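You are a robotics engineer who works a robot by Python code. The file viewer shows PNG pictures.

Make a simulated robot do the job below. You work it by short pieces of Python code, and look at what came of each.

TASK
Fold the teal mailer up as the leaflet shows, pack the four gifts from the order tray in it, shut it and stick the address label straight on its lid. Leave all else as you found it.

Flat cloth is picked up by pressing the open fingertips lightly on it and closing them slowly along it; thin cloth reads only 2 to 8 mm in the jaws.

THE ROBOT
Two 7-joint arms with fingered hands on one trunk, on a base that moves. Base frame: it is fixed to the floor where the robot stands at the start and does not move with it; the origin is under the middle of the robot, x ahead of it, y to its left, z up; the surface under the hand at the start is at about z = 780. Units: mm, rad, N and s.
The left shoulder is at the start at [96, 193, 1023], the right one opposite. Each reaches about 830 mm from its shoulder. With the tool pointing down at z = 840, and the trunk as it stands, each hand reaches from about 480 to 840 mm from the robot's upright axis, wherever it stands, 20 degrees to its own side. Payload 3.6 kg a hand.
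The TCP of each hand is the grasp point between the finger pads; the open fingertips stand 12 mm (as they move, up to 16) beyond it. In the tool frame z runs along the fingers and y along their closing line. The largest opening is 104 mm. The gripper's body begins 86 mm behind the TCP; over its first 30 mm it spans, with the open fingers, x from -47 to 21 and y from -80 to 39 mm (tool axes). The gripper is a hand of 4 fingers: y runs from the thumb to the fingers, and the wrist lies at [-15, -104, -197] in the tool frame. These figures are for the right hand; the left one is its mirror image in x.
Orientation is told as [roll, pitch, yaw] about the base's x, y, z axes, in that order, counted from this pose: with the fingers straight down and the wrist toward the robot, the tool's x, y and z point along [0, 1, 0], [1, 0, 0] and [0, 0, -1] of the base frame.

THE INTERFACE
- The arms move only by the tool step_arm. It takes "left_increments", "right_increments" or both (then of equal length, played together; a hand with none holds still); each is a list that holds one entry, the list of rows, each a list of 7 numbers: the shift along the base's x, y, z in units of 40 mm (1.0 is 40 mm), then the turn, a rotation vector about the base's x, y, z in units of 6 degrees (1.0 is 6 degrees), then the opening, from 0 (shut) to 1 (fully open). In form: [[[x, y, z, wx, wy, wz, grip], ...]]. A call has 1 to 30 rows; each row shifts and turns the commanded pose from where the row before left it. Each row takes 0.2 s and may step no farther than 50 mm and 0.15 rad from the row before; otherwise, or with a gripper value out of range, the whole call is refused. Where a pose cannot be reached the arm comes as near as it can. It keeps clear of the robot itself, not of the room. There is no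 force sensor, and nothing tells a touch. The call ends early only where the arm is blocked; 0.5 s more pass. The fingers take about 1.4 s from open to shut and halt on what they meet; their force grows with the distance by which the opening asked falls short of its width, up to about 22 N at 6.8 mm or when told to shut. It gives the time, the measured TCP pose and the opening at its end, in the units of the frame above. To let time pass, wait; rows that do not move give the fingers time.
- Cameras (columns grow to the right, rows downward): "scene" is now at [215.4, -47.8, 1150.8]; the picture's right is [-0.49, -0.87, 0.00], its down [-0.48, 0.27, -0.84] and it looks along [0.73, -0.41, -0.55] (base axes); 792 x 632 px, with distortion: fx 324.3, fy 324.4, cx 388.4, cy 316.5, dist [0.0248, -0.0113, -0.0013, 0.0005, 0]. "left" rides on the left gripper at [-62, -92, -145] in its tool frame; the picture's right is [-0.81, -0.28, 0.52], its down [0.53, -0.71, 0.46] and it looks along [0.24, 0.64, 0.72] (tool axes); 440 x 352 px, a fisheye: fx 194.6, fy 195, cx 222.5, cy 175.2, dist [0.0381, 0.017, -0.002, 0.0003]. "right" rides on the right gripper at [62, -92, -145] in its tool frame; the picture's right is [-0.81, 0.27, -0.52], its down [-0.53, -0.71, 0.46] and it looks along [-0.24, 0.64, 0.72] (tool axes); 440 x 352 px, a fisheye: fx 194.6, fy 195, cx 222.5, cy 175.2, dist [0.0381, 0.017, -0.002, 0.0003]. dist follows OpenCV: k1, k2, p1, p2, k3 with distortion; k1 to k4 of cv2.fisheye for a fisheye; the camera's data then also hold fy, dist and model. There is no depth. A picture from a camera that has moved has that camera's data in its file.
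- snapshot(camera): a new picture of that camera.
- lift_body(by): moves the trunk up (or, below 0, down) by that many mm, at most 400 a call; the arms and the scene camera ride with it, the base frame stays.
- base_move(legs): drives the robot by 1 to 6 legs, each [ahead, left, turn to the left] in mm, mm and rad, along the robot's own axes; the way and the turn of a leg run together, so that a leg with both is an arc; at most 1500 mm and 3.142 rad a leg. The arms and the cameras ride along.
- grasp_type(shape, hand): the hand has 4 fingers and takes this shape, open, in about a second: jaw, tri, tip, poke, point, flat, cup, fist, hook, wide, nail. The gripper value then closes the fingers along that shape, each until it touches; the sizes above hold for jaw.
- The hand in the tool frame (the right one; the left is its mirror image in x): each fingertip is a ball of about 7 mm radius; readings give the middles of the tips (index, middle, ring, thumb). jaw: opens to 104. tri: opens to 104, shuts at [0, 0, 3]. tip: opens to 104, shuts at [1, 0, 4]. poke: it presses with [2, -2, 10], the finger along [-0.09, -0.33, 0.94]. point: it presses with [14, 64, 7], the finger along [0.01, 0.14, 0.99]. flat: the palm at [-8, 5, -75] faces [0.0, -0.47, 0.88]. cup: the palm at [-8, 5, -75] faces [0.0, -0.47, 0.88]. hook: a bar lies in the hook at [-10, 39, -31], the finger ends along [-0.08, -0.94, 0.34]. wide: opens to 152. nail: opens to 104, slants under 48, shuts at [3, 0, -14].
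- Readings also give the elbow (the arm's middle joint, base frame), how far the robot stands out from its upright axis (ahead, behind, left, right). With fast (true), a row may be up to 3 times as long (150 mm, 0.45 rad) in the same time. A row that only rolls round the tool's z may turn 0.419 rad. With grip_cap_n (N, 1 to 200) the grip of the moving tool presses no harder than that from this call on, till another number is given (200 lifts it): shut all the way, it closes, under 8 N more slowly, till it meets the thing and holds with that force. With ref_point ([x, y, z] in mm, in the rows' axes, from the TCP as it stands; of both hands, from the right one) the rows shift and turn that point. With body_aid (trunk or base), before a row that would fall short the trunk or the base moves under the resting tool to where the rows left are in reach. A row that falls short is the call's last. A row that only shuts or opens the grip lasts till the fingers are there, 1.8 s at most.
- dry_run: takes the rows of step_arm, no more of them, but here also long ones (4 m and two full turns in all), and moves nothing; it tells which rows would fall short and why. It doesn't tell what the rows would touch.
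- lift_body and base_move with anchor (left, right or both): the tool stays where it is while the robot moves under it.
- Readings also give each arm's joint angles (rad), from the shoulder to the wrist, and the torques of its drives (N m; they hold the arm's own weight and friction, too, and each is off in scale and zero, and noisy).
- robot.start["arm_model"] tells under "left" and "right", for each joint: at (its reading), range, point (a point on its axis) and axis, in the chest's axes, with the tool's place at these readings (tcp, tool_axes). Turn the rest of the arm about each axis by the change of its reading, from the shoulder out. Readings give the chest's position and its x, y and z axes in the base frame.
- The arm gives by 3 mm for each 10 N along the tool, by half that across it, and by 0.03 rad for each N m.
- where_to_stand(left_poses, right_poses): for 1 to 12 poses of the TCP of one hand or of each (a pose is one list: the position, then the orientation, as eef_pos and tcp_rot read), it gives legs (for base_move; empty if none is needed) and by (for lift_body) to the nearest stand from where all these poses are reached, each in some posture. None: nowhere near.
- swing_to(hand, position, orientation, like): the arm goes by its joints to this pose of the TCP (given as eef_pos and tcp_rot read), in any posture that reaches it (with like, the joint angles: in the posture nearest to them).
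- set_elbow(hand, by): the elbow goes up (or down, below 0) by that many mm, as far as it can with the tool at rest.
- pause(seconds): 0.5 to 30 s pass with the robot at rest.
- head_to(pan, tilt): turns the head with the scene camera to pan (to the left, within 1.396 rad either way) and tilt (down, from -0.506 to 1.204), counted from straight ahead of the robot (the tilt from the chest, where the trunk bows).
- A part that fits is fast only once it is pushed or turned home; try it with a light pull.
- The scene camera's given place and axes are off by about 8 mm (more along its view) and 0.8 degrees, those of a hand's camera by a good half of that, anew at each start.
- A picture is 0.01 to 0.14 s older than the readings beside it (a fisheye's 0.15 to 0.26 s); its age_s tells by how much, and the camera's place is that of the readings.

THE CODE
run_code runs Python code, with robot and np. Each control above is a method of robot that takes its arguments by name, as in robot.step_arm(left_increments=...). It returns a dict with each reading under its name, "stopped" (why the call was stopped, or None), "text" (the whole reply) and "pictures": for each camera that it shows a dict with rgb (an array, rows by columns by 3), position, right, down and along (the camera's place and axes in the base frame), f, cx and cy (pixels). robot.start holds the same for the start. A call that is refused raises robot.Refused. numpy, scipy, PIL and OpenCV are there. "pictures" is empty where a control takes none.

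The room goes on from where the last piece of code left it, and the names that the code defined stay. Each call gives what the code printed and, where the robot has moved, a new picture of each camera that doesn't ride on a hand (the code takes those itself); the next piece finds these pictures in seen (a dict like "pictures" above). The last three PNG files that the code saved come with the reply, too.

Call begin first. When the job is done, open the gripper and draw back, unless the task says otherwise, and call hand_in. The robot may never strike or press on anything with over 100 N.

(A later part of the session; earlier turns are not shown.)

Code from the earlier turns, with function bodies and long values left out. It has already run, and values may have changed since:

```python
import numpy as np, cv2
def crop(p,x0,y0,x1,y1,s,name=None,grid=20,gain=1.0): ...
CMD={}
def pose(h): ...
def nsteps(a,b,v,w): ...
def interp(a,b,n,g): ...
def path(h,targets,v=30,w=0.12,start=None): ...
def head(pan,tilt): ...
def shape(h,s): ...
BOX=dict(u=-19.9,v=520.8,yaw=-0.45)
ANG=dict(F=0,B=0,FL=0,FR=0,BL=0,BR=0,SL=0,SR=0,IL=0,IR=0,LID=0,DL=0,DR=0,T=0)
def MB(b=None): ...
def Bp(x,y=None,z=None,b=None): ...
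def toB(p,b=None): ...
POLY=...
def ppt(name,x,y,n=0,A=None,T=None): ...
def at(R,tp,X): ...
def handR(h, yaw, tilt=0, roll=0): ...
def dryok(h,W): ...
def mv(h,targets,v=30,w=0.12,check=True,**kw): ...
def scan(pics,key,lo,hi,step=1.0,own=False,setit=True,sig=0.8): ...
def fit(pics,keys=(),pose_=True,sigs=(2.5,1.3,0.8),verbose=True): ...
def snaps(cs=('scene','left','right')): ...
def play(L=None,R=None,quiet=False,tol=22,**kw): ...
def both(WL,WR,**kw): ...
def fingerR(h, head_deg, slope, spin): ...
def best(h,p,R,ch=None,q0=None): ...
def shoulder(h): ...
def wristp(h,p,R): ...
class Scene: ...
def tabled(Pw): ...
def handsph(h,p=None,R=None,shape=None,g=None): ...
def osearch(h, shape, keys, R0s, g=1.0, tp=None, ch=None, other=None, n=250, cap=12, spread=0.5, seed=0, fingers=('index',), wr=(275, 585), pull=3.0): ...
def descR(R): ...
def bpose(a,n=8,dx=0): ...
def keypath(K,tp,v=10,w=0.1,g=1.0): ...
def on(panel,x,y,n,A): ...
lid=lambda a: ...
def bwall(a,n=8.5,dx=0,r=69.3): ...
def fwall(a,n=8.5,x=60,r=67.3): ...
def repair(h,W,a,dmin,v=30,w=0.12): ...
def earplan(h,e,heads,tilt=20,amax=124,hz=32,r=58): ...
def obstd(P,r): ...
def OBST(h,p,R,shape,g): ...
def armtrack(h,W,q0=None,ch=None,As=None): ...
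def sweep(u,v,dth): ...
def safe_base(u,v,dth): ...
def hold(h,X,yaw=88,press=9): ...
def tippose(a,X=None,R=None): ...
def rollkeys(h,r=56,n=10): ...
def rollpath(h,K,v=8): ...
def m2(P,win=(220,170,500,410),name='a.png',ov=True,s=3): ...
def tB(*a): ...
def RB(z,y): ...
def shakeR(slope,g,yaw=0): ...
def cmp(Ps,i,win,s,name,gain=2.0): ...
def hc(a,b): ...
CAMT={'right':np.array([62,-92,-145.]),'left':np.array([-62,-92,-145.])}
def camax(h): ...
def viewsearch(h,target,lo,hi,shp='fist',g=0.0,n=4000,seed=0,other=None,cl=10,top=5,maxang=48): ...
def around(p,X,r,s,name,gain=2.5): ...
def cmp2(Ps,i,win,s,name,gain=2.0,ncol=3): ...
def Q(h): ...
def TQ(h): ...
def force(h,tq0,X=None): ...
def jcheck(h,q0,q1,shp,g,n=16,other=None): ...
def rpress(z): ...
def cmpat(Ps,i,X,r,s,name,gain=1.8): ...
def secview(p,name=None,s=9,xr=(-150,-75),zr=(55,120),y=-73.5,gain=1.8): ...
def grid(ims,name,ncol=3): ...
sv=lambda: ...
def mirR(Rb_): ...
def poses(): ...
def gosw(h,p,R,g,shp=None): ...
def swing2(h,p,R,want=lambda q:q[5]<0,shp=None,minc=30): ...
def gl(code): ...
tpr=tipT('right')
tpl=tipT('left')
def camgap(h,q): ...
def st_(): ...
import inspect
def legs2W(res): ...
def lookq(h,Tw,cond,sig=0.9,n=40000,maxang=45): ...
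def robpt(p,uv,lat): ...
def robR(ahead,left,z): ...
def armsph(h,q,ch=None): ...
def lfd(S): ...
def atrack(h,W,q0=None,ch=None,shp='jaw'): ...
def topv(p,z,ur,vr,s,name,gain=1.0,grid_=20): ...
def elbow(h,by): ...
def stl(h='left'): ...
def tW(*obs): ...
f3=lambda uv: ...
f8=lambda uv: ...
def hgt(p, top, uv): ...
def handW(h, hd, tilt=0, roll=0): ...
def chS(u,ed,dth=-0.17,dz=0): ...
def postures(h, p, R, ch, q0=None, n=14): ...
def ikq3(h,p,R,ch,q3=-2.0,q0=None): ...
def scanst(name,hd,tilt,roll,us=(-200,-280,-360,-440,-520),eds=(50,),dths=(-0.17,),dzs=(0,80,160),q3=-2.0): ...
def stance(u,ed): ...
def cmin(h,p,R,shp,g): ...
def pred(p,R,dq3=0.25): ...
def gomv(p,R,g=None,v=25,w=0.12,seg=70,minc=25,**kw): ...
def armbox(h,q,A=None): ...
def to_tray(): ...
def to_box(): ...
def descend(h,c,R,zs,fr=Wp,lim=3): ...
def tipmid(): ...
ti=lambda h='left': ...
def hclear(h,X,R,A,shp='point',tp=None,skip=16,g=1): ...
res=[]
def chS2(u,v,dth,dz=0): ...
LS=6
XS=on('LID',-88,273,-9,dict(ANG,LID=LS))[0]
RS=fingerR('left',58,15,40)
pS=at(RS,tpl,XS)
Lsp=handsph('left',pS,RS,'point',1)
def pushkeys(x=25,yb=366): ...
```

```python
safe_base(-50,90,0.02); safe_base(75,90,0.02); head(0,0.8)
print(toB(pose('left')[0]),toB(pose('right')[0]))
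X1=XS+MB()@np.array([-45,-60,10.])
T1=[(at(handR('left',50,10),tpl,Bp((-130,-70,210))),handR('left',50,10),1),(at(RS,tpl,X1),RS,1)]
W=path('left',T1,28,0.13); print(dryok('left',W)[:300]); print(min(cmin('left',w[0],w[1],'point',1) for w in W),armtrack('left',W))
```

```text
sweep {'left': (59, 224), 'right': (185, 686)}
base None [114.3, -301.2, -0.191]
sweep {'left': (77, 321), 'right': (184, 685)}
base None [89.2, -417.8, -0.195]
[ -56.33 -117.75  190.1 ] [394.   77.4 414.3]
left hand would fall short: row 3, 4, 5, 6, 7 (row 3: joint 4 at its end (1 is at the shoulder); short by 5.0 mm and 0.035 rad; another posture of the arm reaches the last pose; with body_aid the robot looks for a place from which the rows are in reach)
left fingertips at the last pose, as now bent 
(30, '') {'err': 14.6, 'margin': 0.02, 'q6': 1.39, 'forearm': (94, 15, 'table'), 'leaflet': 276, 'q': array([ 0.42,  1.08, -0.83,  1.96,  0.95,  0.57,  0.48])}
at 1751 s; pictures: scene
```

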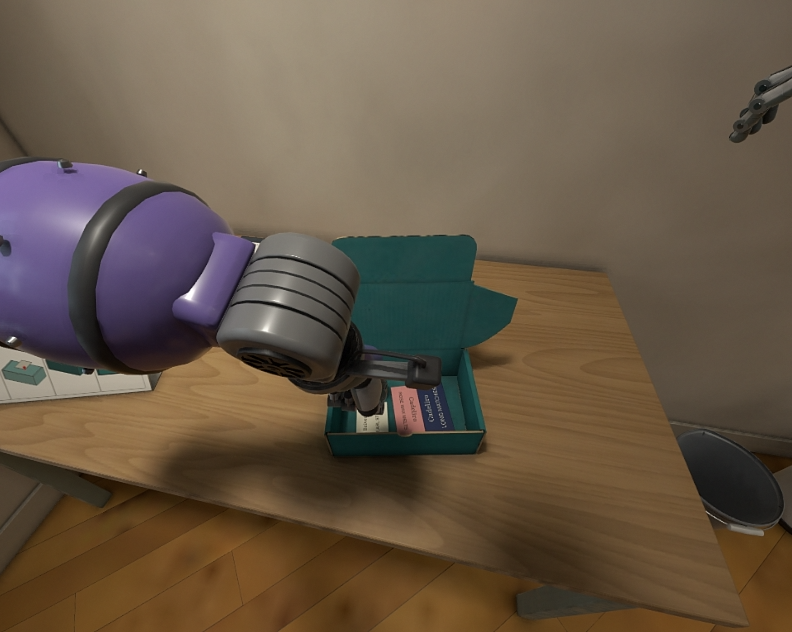

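```python
Rv=handR('left',70,10)
T1=[(at(Rv,tpl,Bp((-90,-10,200))),Rv,1),(at(RS,tpl,X1),RS,1)]
W=path('left',T1,28,0.13); t=dryok('left',W); print(t[:300]); print(min(cmin('left',w[0],w[1],'point',1) for w in W),armtrack('left',W))
if 'every row' in t and min(cmin('left',w[0],w[1],'point',1) for w in W)[0]>15:
    mv('left',T1,v=28,w=0.13); stl(); print(ti())
    shape('right','point')
    Rr=handR('right',55,-12); X,A=pushkeys()[0]
    T2=[(at(Rr,tpr,Bp((90,150,380))),Rr,1),(at(Rr,tpr,X+MB()@np.array([0,25,15.])),Rr,1)]
    W=path('right',T2,28,0.13); print(dryok('right',W)[:200]); print([cmin('right',w[0],w[1],'point',1) for w in W],armtrack('right',W))
```

```text
every row is in reach
(30, '') {'err': 0.0, 'margin': 0.14, 'q6': 1.38, 'forearm': (94, 19, 'table'), 'leaflet': 258, 'q': array([ 0.04,  0.29,  0.11,  1.96,  2.03, -0.68, -0.98])}
left p [ 519.7 -381.3  932.6] err [-0.73 -0.12 -0.01] rerr [ 0.08 -0.13  0.02] w 96.1
  elbow [-303.   81.  199.] [ 0.05  0.65 -0.18  1.96  2.76 -0.4  -1.55] leaf arm 276 hand 279 cam 68 tcp [-54.6 501.9 152.6]
[-132.3   -4.8  205.9]
every row is in reach
[(30, ''), (30, ''), (30, ''), (30, ''), (30, ''), (30, ''), (30, ''), (30, ''), (30, ''), (30, ''), (30, ''), (25, 'T'), (6, 'T'), (-6, 'T')] {'err': 0.0, 'margin': 0.02, 'q6': 1.31, 'forearm': (180, 13, 'T'), 'leaflet': 649, 'q': array([-0.73,  2.49,  1.21,  1.61,  1.96, -1.04, -0.1 ])}
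at 1757 s; pictures: scene
```

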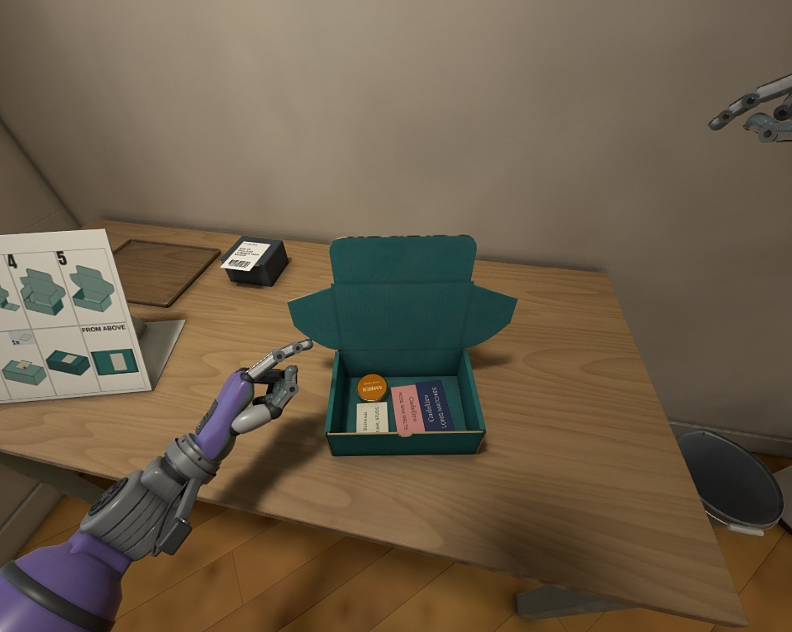

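```python
A0=dict(ANG)
KR=[(*on('T',25,368,28,A0)[:1],handR('right',60,-18),A0),(on('T',25,368,10,A0)[0],handR('right',60,-18),A0)]
for t,Rk in [(5,(60,-16)),(25,(60,-12)),(45,(62,-8)),(65,(64,-4)),(85,(66,0)),(100,(68,0)),(112,(68,0))]:
    A=dict(ANG,LID=LS,T=t); KR.append((on('T',25,368,9,A)[0],handR('right',*Rk),A))
for X,R,A in KR: print(toB(X).round(),hclear('right',X,R,A),round(hc(Lsp,handsph('right',at(R,tpr,X),R,'point',1))),best('right',at(R,tpr,X),R)[1])
R=KR[0][1]; Xh=KR[0][0]+MB()@np.array([30,10,70.])
swing2('right',at(R,tpr,Xh),R)
print(ti('right'))
```

```text
[ 25. 121. 289.] (11.2, 'T') 144 0.52
[ 25. 103. 291.] (3.2, 'T') 139 0.52
[ 25.  61. 292.] (6.3, 'T') 133 0.56
[ 25.  42. 288.] (10.8, 'T') 131 0.62
[ 25.  24. 278.] (14.4, 'T') 127 0.59
[ 25.  12. 262.] (16.6, 'T') 122 0.52
[ 25.   5. 242.] (17.3, 'T') 117 0.48
[ 25.   5. 227.] (16.5, 'T') 112 0.51
[ 25.   8. 215.] (15.1, 'T') 109 0.53
[ 2.24  0.51 -1.54  1.17  1.85 -1.5  -0.36] 0.5 (40, 259, 284) 490
right p [ 622.7 -656.4 1157.8] err [-0.96 -0.8  -0.47] rerr [-0.1  -0.13  0.04] w 0.0
[ 2.21  0.51 -1.5   1.17  1.82 -1.52 -0.36] [390.55 423.74 520.4 ]
[ 57.7 130.3 358.6]
at 1761 s; pictures: scene
```

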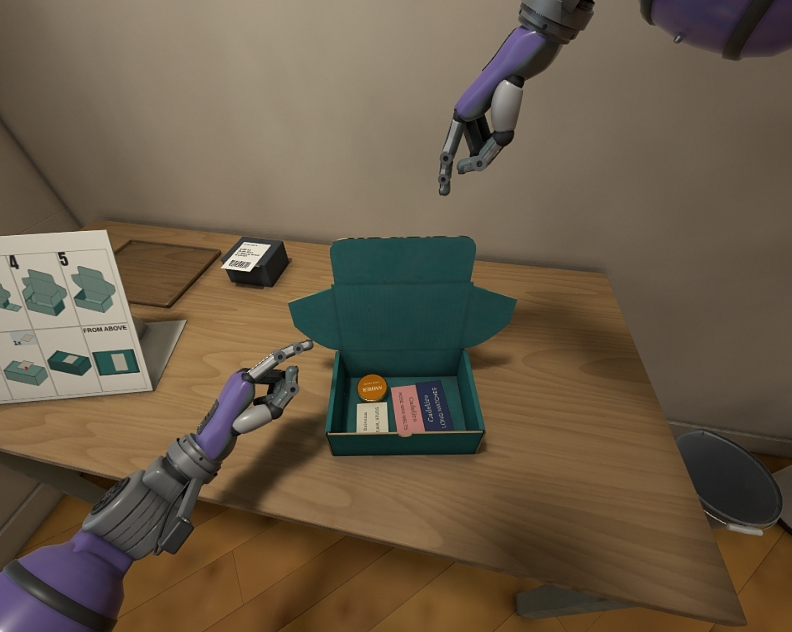

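```python
LS=16; res=[]
for yb in (275,280,285):
  for hd in (45,55,65):
    for sl in (-15,-5,5,15):
        for sp in (20,40,60):
            R=fingerR('left',hd,sl,sp); X=on('LID',-84,yb,-9,dict(ANG,LID=LS))[0]
            c=min(hclear('left',X,R,dict(LID=LS,T=t)) for t in (0,60,90,114))
            tipc=min(Scene(dict(ANG,LID=LS,T=114)).dist(toB(X[None]))[0][list(POLY).index('T')]-7,99)
            if c[0]>3: b=best('left',at(R,tpl,X),R,q0=Q('left')); res.append((c,yb,hd,sl,sp,round(tipc),toB(wristp('left',at(R,tpl,X),R)).round(),b[0][0],b[1]))
res.sort(key=lambda r:-r[0][0]-0.5*(r[1]-275))
for r in res[:14]: print(r)
```

```text
((6.2, 'T'), 285, 65, -5, 40, 11, array([-242., -113.,   59.]), np.float64(0.0), 0.44)
((6.3, 'LID'), 280, 65, 5, 20, 16, array([-283.,  -79.,   76.]), np.float64(0.0), 0.56)
((3.6, 'T'), 285, 55, -5, 40, 11, array([-214., -138.,   59.]), np.float64(0.0), 0.34)
((8.5, 'T'), 275, 55, 5, 20, 21, array([-260., -110.,   72.]), np.float64(0.0), 0.47)
((6.0, 'LID'), 280, 65, 5, 40, 16, array([-262., -121.,   92.]), np.float64(0.0), 0.59)
((3.2, 'T'), 285, 65, 5, 20, 11, array([-283.,  -80.,   81.]), np.float64(0.0), 0.57)
((8.1, 'T'), 275, 55, 5, 40, 21, array([-232., -148.,   87.]), np.float64(0.0), 0.48)
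((4.7, 'T'), 280, 65, 15, 20, 16, array([-299.,  -86.,  118.]), np.float64(0.0), 0.67)
((4.4, 'T'), 280, 55, 5, 20, 16, array([-260., -112.,   76.]), np.float64(0.0), 0.48)
((4.0, 'T'), 280, 55, 5, 40, 16, array([-232., -149.,   92.]), np.float64(0.0), 0.49)
((6.3, 'LID'), 275, 65, 5, 20, 21, array([-283.,  -78.,   72.]), np.float64(0.0), 0.56)
((6.0, 'LID'), 275, 65, 5, 40, 21, array([-262., -120.,   87.]), np.float64(0.0), 0.58)
((5.5, 'T'), 275, 65, -5, 60, 21, array([-228., -146.,   80.]), np.float64(0.0), 0.5)
((5.3, 'LID'), 275, 65, 15, 20, 21, array([-299.,  -85.,  113.]), np.float64(0.0), 0.67)
at 1761 s; pictures: none, as the robot has not moved
```

```python
RS=fingerR('left',63,10,30); XS=on('LID',-84,278,-9,dict(ANG,LID=LS))[0]; pS=at(RS,tpl,XS)
print([hclear('left',XS,RS,dict(LID=LS,T=t)) for t in (0,60,90,114)], hclear('left',XS,RS,{}))
mv('left',[(pS,RS,1)],v=15); stl(); print(toB(XS),ti(),armbox('left',Q('left')))
Lsp=handsph('left')
KR=[(on('T',-80,368,30,A0)[0],handR('right',60,-18),A0),(on('T',-80,368,10,A0)[0],handR('right',60,-18),A0)]
for t,Rk in [(6,(60,-14)),(25,(60,-10)),(45,(62,-6)),(65,(64,-3)),(85,(66,0)),(100,(66,0)),(112,(66,0))]:
    A=dict(ANG,LID=LS,T=t); KR.append((on('T',-80,368,9,A)[0],handR('right',*Rk),A))
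for X,R,A in KR: print(toB(X).round(),hclear('right',X,R,A),round(hc(Lsp,handsph('right',at(R,tpr,X),R,'point',1))),best('right',at(R,tpr,X),R)[::1][1],round(np.linalg.norm(wristp('right',at(R,tpr,X),R)-shoulder('right'))))
```

```text
[(6.2, 'LID'), (6.2, 'LID'), (6.2, 'LID'), (6.2, 'LID')] (40.1, 'SL')
left p [ 562.3 -435.6  916.5] err [ 0.15 -0.99  0.36] rerr [ 0.18 -0.16 -0.35] w 96.1
  elbow [-235.  147.  154.] [ 0.33  0.39 -0.2   1.63  2.46 -0.73 -1.49] leaf arm 225 hand 228 cam 49 tcp [-10.6 555.  136.5]
[-84.    37.36 195.62] [-82.6  35.8 195.6] (107, 'SL')
[-80. 123. 289.] (12.4, 'T') 113 0.55 532
[-80. 103. 291.] (3.2, 'T') 102 0.55 514
[-80.  25. 286.] (8.9, 'T') 73 0.61 427
[-80.   7. 279.] (12.8, 'T') 69 0.61 396
[-80.  -8. 265.] (15.7, 'T') 63 0.5 372
[-80. -18. 248.] (17.2, 'T') 54 0.45 358
[-80. -21. 227.] (16.9, 'T') 44 0.43 354
[-80. -19. 212.] (15.4, 'T') 33 0.44 357
[-80. -14. 201.] (13.3, 'T') 24 0.47 363
at 1762 s; pictures: scene
```

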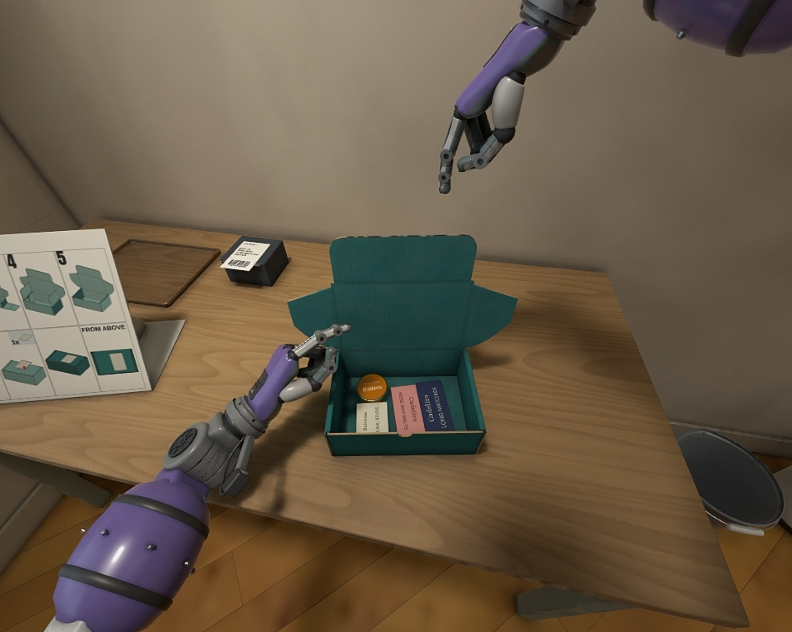

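```python
mv('right',[(at(KR[0][1],tpr,KR[0][0]+[0,0,55]),KR[0][1],1),(at(KR[0][1],tpr,KR[0][0]),KR[0][1],1)],v=22); print(ti('right'))
def runK(h,K,i0,i1,v=8,w=0.08):
    tp_=tpl if h=='left' else tpr
    W,As=keypath(K[i0:i1+1],tp_,v,w); t=dryok(h,W); assert 'every row' in t,t
    return play(**{('L' if h=='left' else 'R'):W})
tqL,tqR=TQ('left'),TQ('right')
runK('right',KR,0,2); robot.pause(seconds=0.5); print(ti('right'),ti(),force('left',tqL),force('right',tqR))
P=snaps(); ANG.update(LID=LS,T=6); m2(P,win=(260,180,540,470),s=4,ov=True)
```

```text
right p [ 640.8 -521.7 1088. ] err [-0.76 -0.14 -0.09] rerr [-0.06 -0.17 -0.13] w 0.0
[-78.  122.5 288.9]
right p [ 544.  -504.7 1081.3] err [-0.34 -1.    0.19] rerr [ 0.03 -0.25 -0.2 ] w 96.0
[-78.8  25.9 285.9] [-79.8  33.2 194.2] [ 1.6  4.7 -0.1] [-2.2 -1.4 -2.3]
at 1768 s; pictures: scene, a.png, b.png
```

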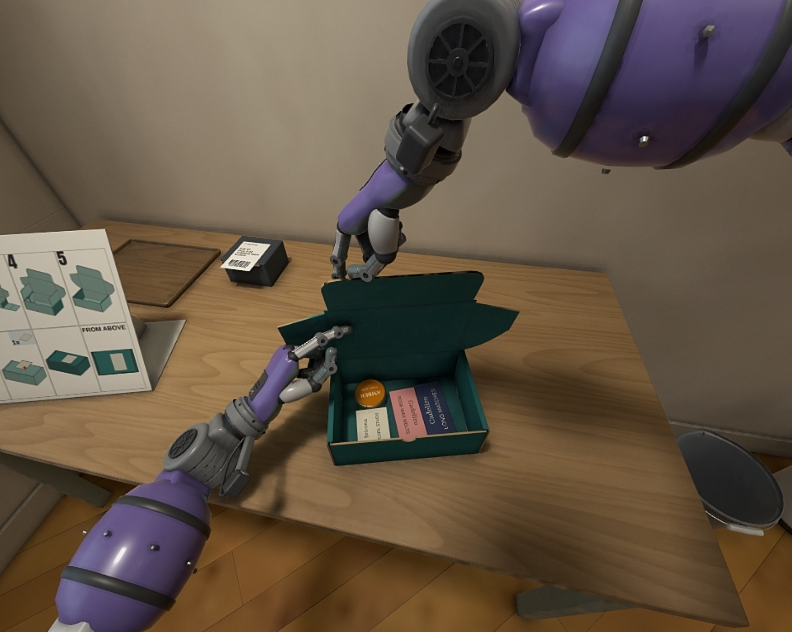

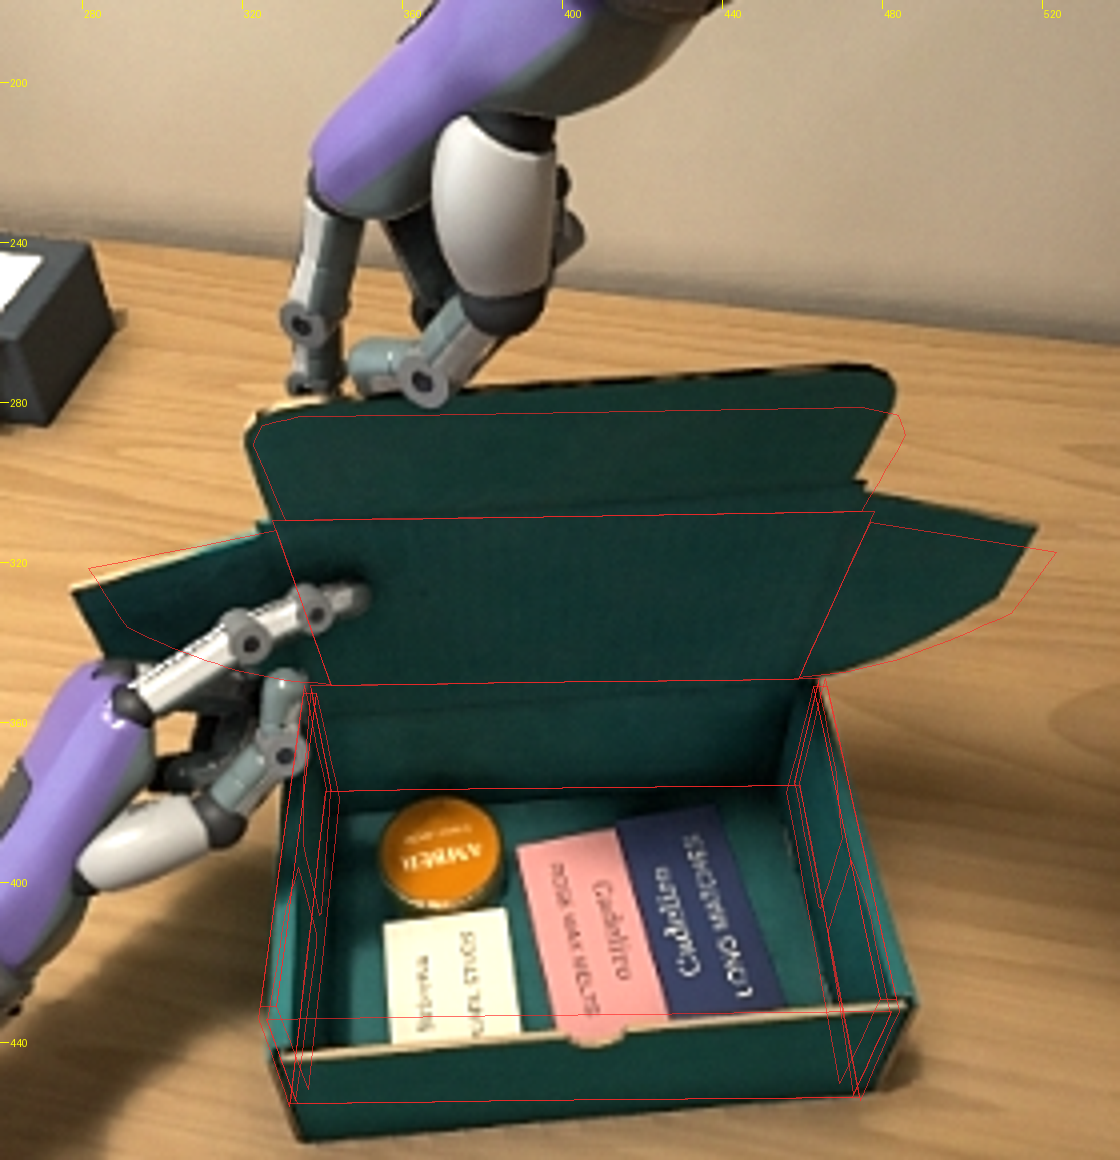

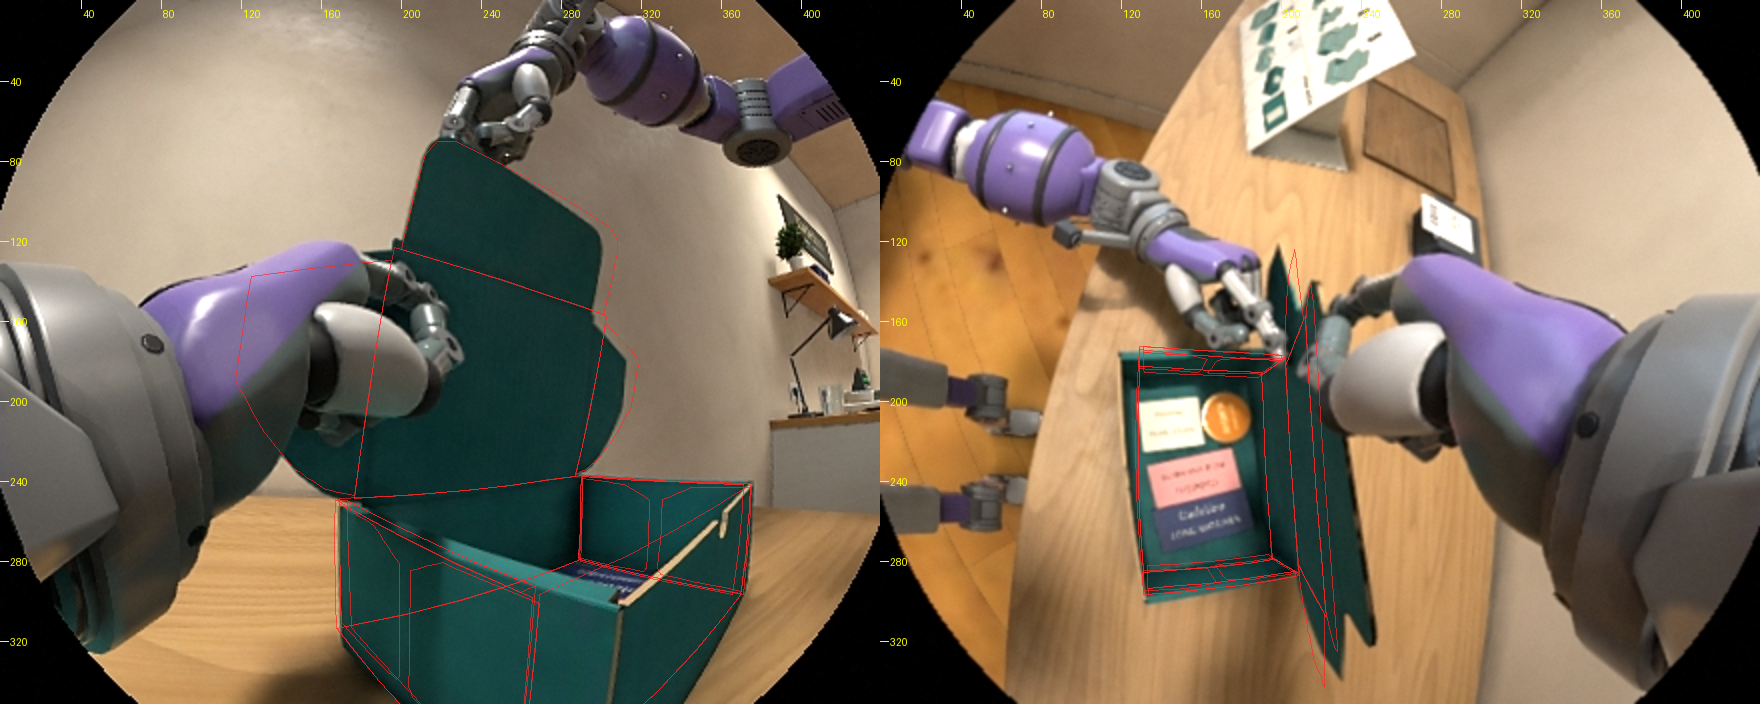

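```python
BOX.update(u=82,v=538,yaw=5); 
fit(P,('LID','T'),pose_=True); fit(P,('LID','T','DL','DR'),pose_=True)
m2(P,win=(260,180,540,470),s=4,ov=True); print(ti(),ti('right'))
def locate(X,panel,A=None):
    A=A or ANG; o=np.array(ppt(panel,0,300,0,A=A)); ex=np.array(ppt(panel,1,300,0,A=A))-o; ey=np.array(ppt(panel,0,301,0,A=A))-o; en=np.array(ppt(panel,0,300,-1,A=A))-o
    d=np.array(X)-o; return np.round([d@ex,300+d@ey,d@en],1)
print(locate(ti(),'LID'),locate(ti('right'),'T'))
```

```text
BOX {'u': 81.5, 'v': 536.5, 'yaw': 5.6} {'LID': 11.0, 'T': 5.8} score 649
BOX {'u': 81.5, 'v': 536.5, 'yaw': 5.7} {'LID': 11.0, 'T': 5.7, 'DL': 2.1, 'DR': 1.7} score 651
[-77.4  48.7 194.2] [-76.9  41.4 285.9]
[-77.4 273.3  -8.3] [-76.9 364.4   6.6]
at 1768 s; pictures: a.png, b.png
```

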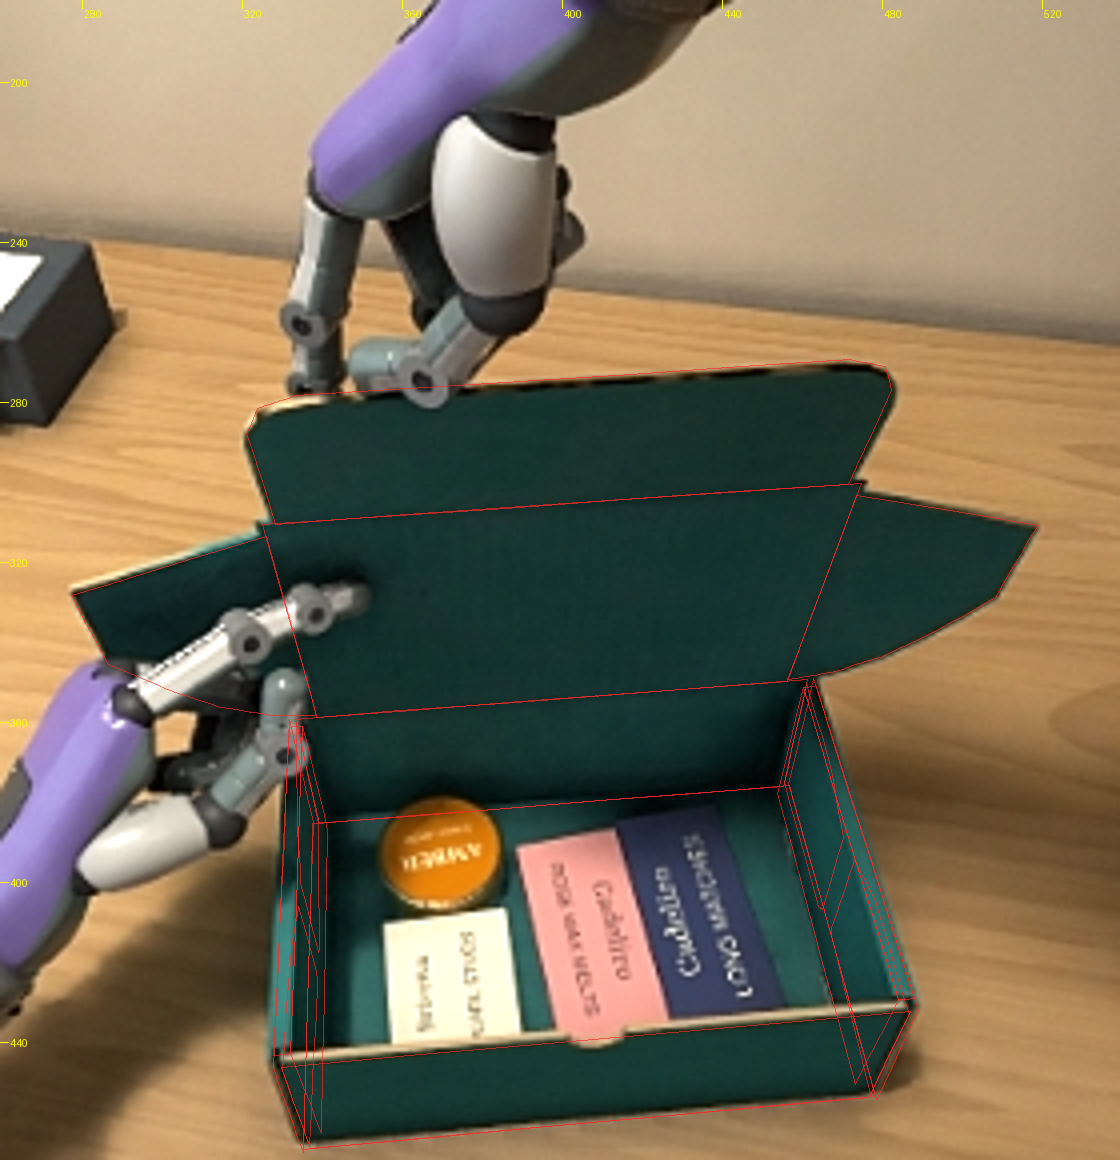

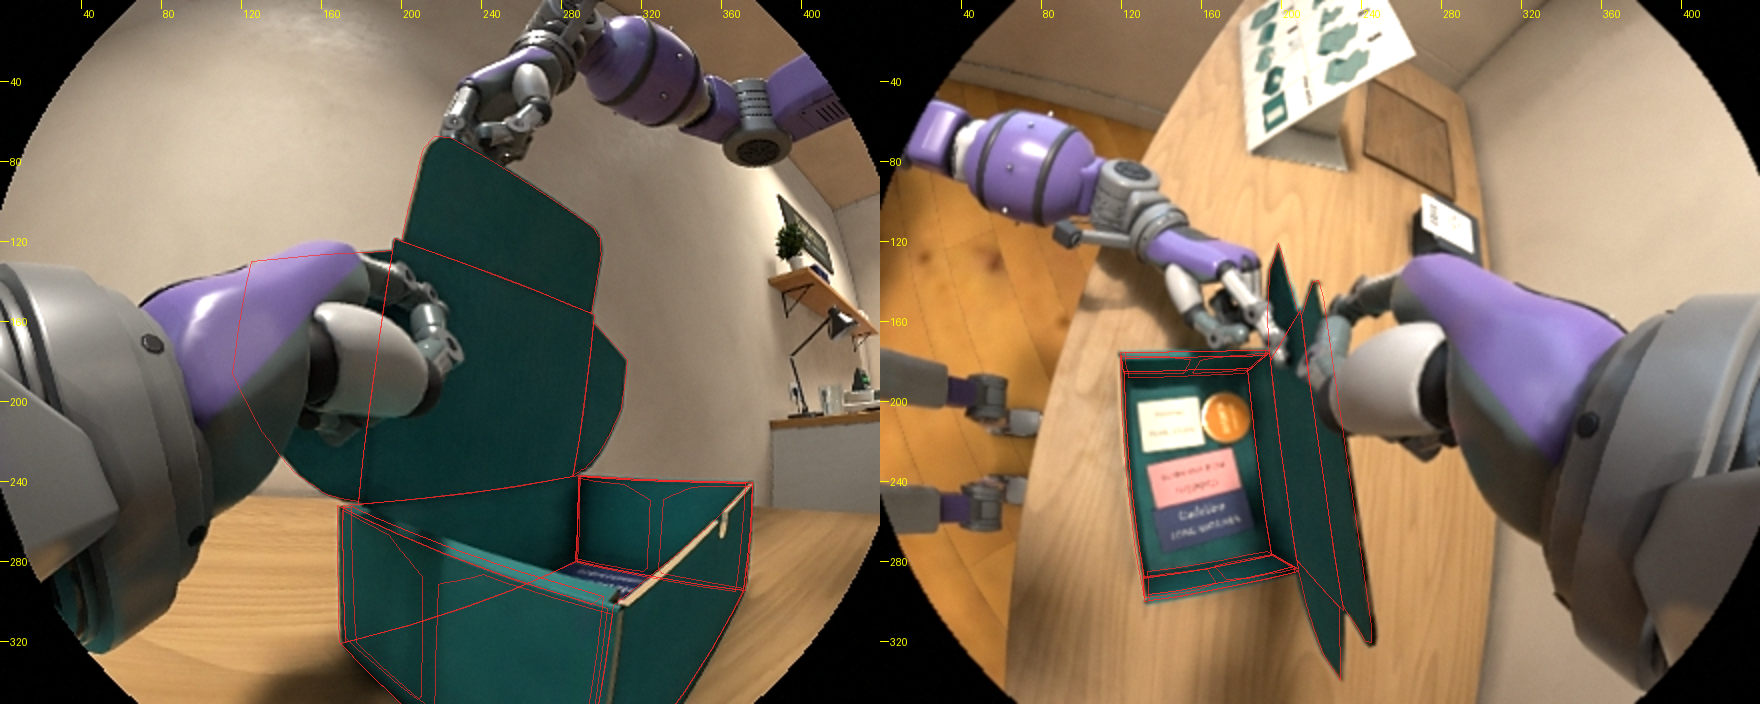

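```python
def keyL(L,yb=277,n=-8.3): A=dict(ANG,LID=L); return (on('LID',-80,yb,n,A)[0],fingerR('left',60,10,30),A)
def keyR(L,t,yb=367,n=7.5,x=-78):
    A=dict(ANG,LID=L,T=t); th=L+t; return (on('T',x,yb,n,A)[0],handR('right',62+th*0.04,min(0,-18+th*0.18)),A)
def twoK(states,v=6,w=0.08,kl=None,kr=None):
    kl=kl or keyL; kr=kr or keyR; WL=[];WR=[]
    pl,Rl=CMD['left']; pr,Rr=CMD['right']; a=((pl+Rl@tpl,Rl),(pr+Rr@tpr,Rr))
    for s in states:
        b=(kl(s[0])[:2],kr(*s)[:2]); n=max(nsteps(a[0],b[0],v,w),nsteps(a[1],b[1],v,w))
        WL+=[(at(R,tpl,X),R,1) for X,R,_ in interp(a[0],b[0],n,1)]; WR+=[(at(R,tpr,X),R,1) for X,R,_ in interp(a[1],b[1],n,1)]; a=b
    for h,W in (('left',WL),('right',WR)):
        t=dryok(h,W); assert 'every row' in t,t
    return play(L=WL,R=WR)
def look(keys=('LID','T'),pose_=True,win=(260,180,540,470)):
    global P
    robot.pause(seconds=0.5); P=snaps(); fit(P,keys,pose_=pose_); m2(P,win=win,s=4,ov=True)
for s in [(12,18),(22,35)]:
    print(hclear('left',*keyL(s[0])[:2],dict(LID=s[0],T=s[1])),hclear('right',*keyR(*s)))
twoK([(12,16),(22,35)]); ANG.update(LID=22,T=34); look(); print(locate(ti(),'LID'),locate(ti('right'),'T'),force('left',tqL),force('right',tqR))
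```

```text
(6.6, 'LID') (9.0, 'T')
(5.5, 'LID') (13.7, 'T')
left p [ 533.1 -437.9  910.9] err [-1.52 -1.7   0.23] rerr [ 0.45 -0.51 -0.43] w 96.0
right p [ 492.9 -502.6 1051. ] err [ 0.87 -0.65  1.03] rerr [ 0.22 -0.41 -0.28] w 0.0
BOX {'u': 81.2, 'v': 554.0, 'yaw': 4.8} {'LID': 27.0, 'T': 30.9} score 427
[-79.1 287.1 -17.5] [-79.4 375.2  11.3] [0.6 0.8 1.3] [-2.9 -1.3 -8.8]
at 1772 s; pictures: scene, a.png, b.png
```

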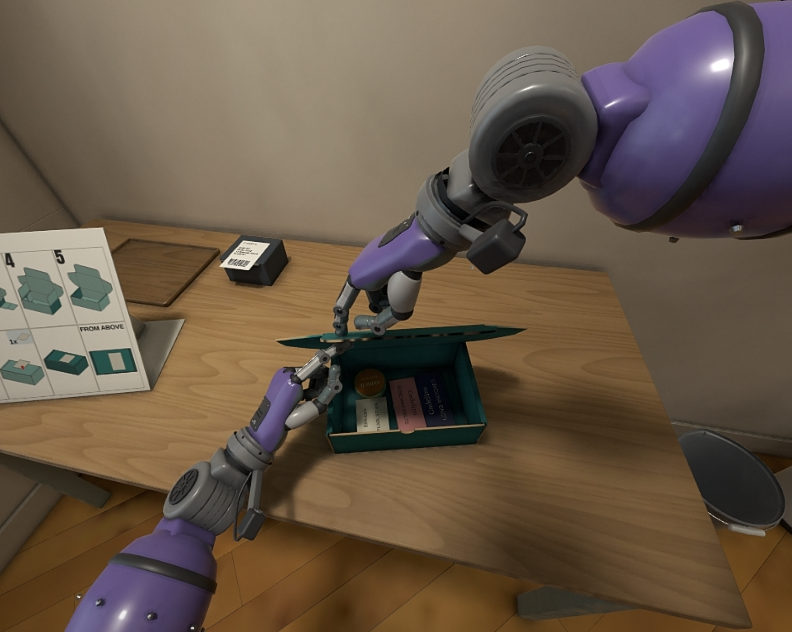

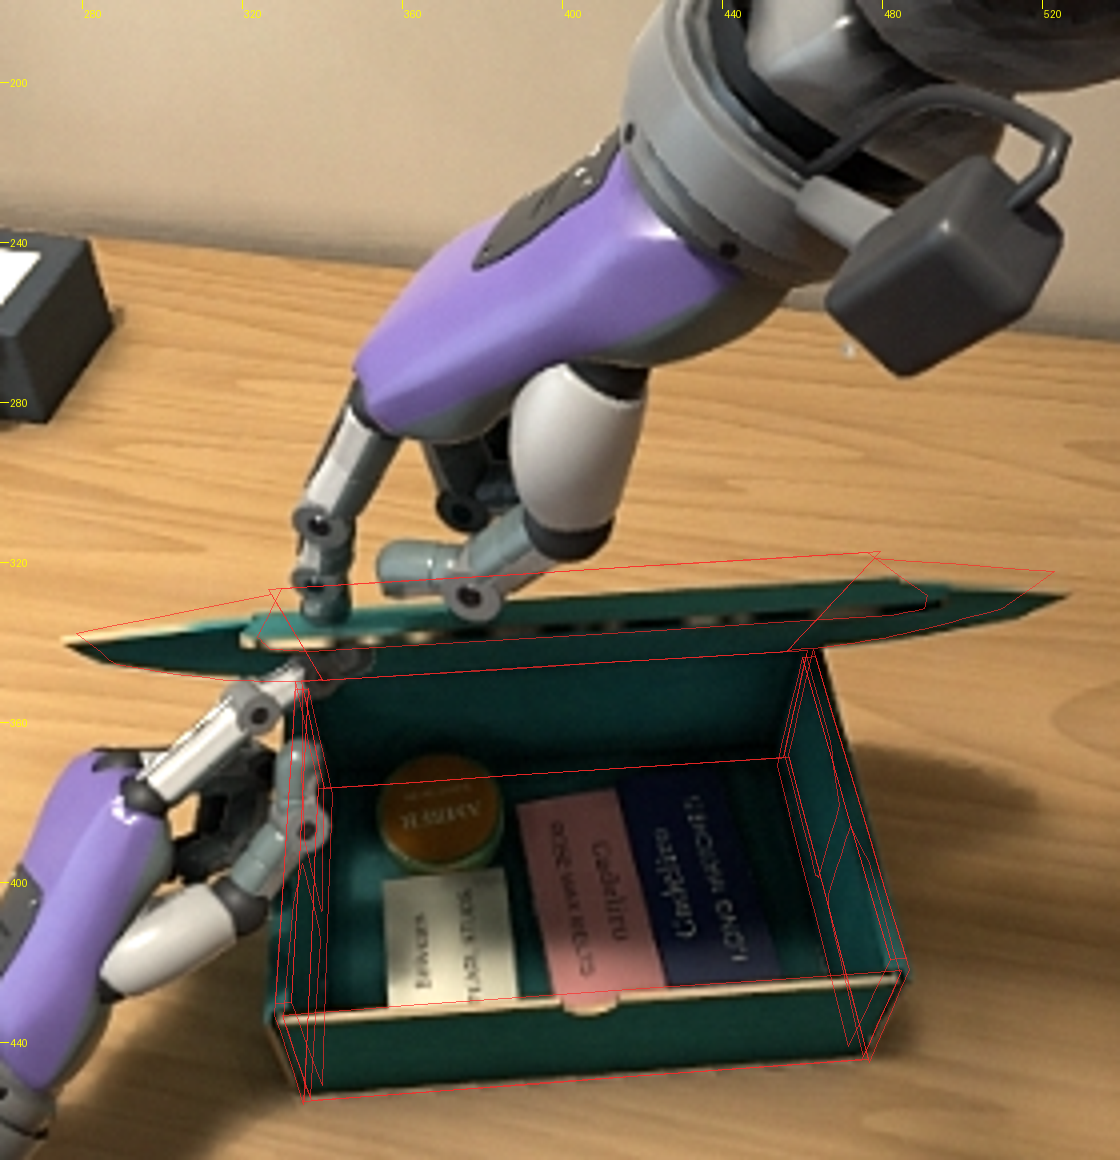

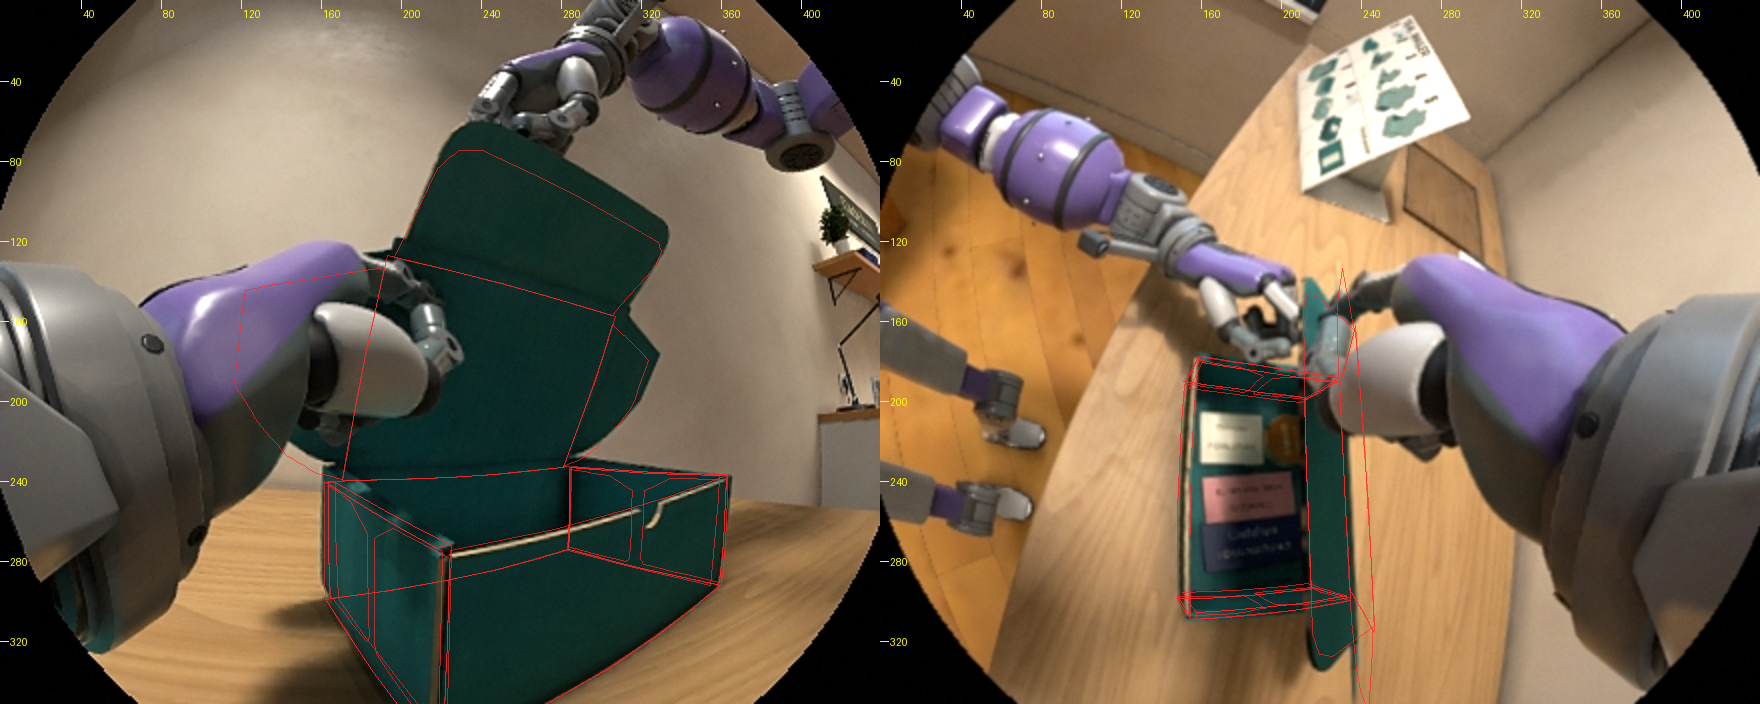

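```python
grid([crop(P[0],300,310,380,360,10,gain=1.3),crop(P[0],450,300,530,350,10,gain=1.3),crop(P[1],170,90,250,140,10,gain=1.6),crop(P[1],280,120,360,170,10,gain=1.6)][:2],'a.png')
grid([crop(P[1],170,90,250,140,10,gain=1.6),crop(P[1],280,120,360,170,10,gain=1.6)],'b.png')
print(tB((P[0],(323.3,334.0)),(P[1],(198,119))), tB((P[0],(485,325)),(P[1],(315,152.5))))
print(ppt('LID',-106,310.3,0,A=ANG),ti(),ti('right'))
```

```text
(array([-108.2,   -5.5,  222.1]), ([0.7, 0.7],)) (array([106.9,  -7.5, 223.8]), ([0.8, 0.8],))
[-106.     10.59  218.86] [-79.1   5.3 190.3] [-79.4 -37.9 263.4]
at 1772 s; pictures: a.png, b.png
```

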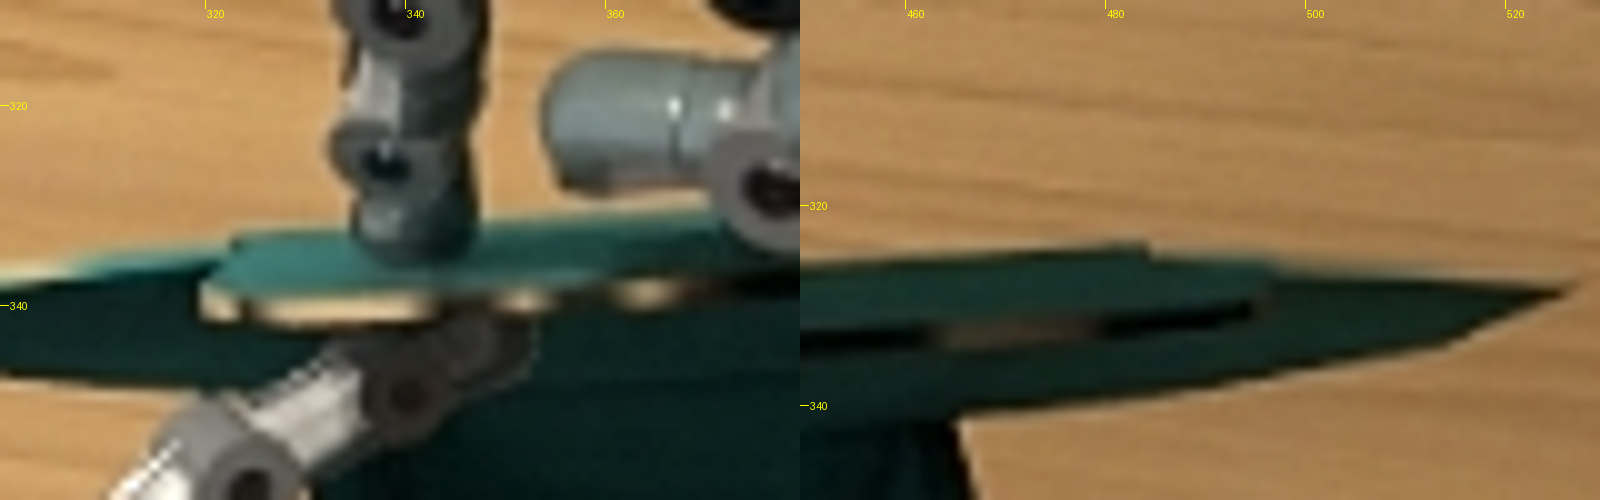

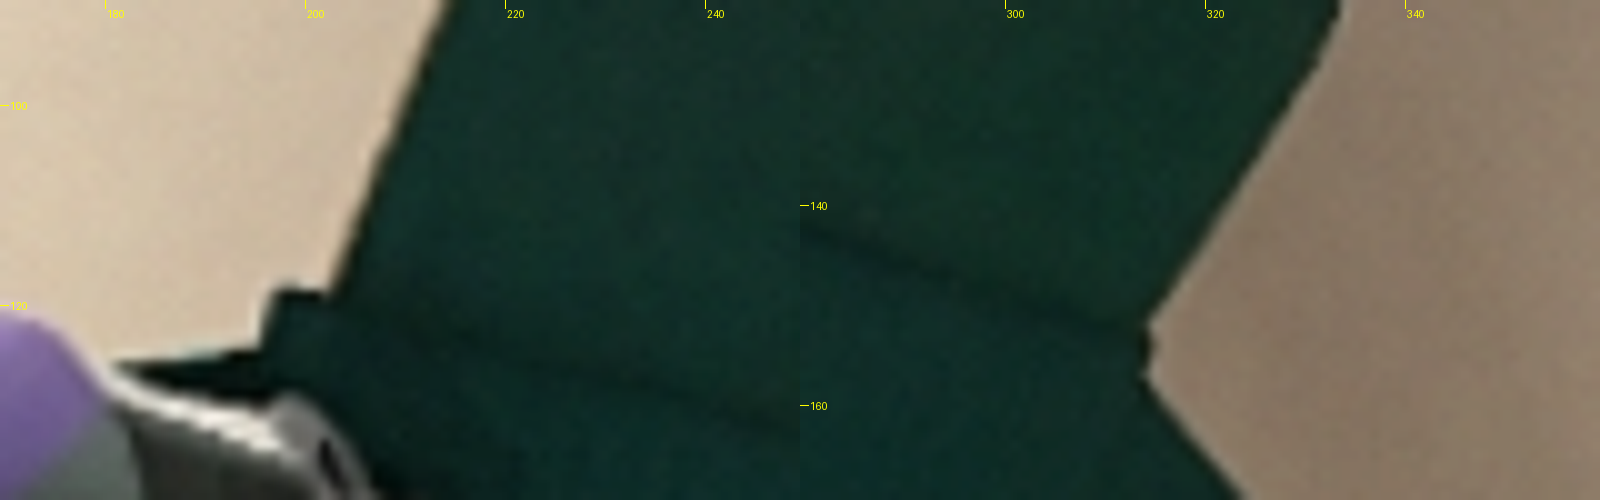

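```python
LS=30; res=[]
for yb in (272,277):
  for hd in (55,62,70,76):
    for sl in (-10,0,10,20):
        for sp in (0,15,30,45,60):
            R=fingerR('left',hd,sl,sp); X=on('LID',-82,yb,-8.5,dict(ANG,LID=LS))[0]
            c=min(hclear('left',X,R,dict(LID=LS,T=t)) for t in (15,60,90,114))
            if c[0]>2: b=best('left',at(R,tpl,X),R,q0=Q('left')); res.append((c,yb,hd,sl,sp,toB(wristp('left',at(R,tpl,X),R)).round(),b[0][0],b[1],armbox('left',b[0][1])[0]))
res.sort(key=lambda r:-r[0][0])
for r in res[:14]: print(r)
print(descR(CMD['left'][1]),Q('left'),toB(X))
```

```text
((6.2, 'LID'), 272, 55, 10, 0, array([-294.,  -98.,   78.]), np.float64(0.0), 0.5, 121)
((6.0, 'LID'), 272, 55, 10, 15, array([-273., -129.,   76.]), np.float64(0.0), 0.47, 107)
((4.6, 'LID'), 272, 62, 10, 15, array([-289., -105.,   76.]), np.float64(0.0), 0.53, 117)
((4.6, 'LID'), 277, 62, 10, 15, array([-289., -107.,   80.]), np.float64(0.0), 0.53, 118)
((4.5, 'T'), 272, 55, 10, 30, array([-251., -158.,   83.]), np.float64(0.0), 0.46, 99)
((4.3, 'LID'), 272, 62, 10, 30, array([-271., -136.,   83.]), np.float64(0.0), 0.53, 108)
((3.9, 'LID'), 272, 70, 0, 45, array([-260., -133.,   59.]), np.float64(0.0), 0.48, 96)
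((3.8, 'T'), 272, 55, 20, 0, array([-305., -106.,  121.]), np.float64(0.0), 0.67, 136)
((3.3, 'T'), 272, 55, 20, 15, array([-284., -137.,  119.]), np.float64(0.0), 0.66, 124)
((2.9, 'LID'), 272, 62, 20, 15, array([-301., -111.,  119.]), np.float64(0.0), 0.7, 134)
((2.9, 'T'), 277, 62, 10, 30, array([-271., -139.,   87.]), np.float64(0.0), 0.54, 109)
((2.8, 'LID'), 272, 70, 10, 15, array([-304.,  -75.,   76.]), np.float64(0.0), 0.59, 129)
((2.8, 'T'), 277, 62, 20, 15, array([-301., -114.,  123.]), np.float64(0.0), 0.71, 135)
((2.8, 'LID'), 277, 70, 10, 15, array([-304.,  -77.,   80.]), np.float64(0.0), 0.59, 129)
z[ 0.85  0.43 -0.29] y[-0.01  0.57  0.82] [ 0.16  0.29 -0.12  1.78  2.39 -0.64 -1.56] [-82.    12.67 182.01]
at 1772 s; pictures: none, as the robot has not moved
```

```python
def keyL(L,yb=274,n=-7.0): A=dict(ANG,LID=L); return (on('LID',-81,yb,n,A)[0],fingerR('left',60,11,27),A)
def keyR(L,t,yb=366,n=7.0,x=-79):
    A=dict(ANG,LID=L,T=t); th=L+t; return (on('T',x,yb,n,A)[0],handR('right',62+th*0.04,min(3,-18+th*0.18)),A)
print(toB(keyL(30)[0]),[toB(keyR(30,t)[0]).round() for t in (20,35,55)])
twoK([(30,20),(30,37),(30,55)]); ANG.update(LID=30,T=52); look(); print(locate(ti(),'LID'),locate(ti('right'),'T'),force('left',tqL),force('right',tqR))
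```

```text
[-81.    15.45 180.14] [array([-79., -34., 257.]), array([-79., -44., 245.]), array([-79., -51., 227.])]
left p [ 543.9 -436.5  898.8] err [-0.43 -1.54 -1.23] rerr [ 0.21  0.1  -0.25] w 96.2
right p [ 479.9 -499.9 1014.1] err [-0.41  0.91  3.86] rerr [ 0.28 -0.31 -0.24] w 0.0
BOX {'u': 81.9, 'v': 549.5, 'yaw': -0.5} {'LID': 30.0, 'T': 55.9} score 189
[-80.1 272.5 -13.7] [-77.2 369.8  12.1] [ 0.4 -0.4  3.9] [-0.8 -1.9 -9.7]
at 1775 s; pictures: scene, a.png, b.png
```

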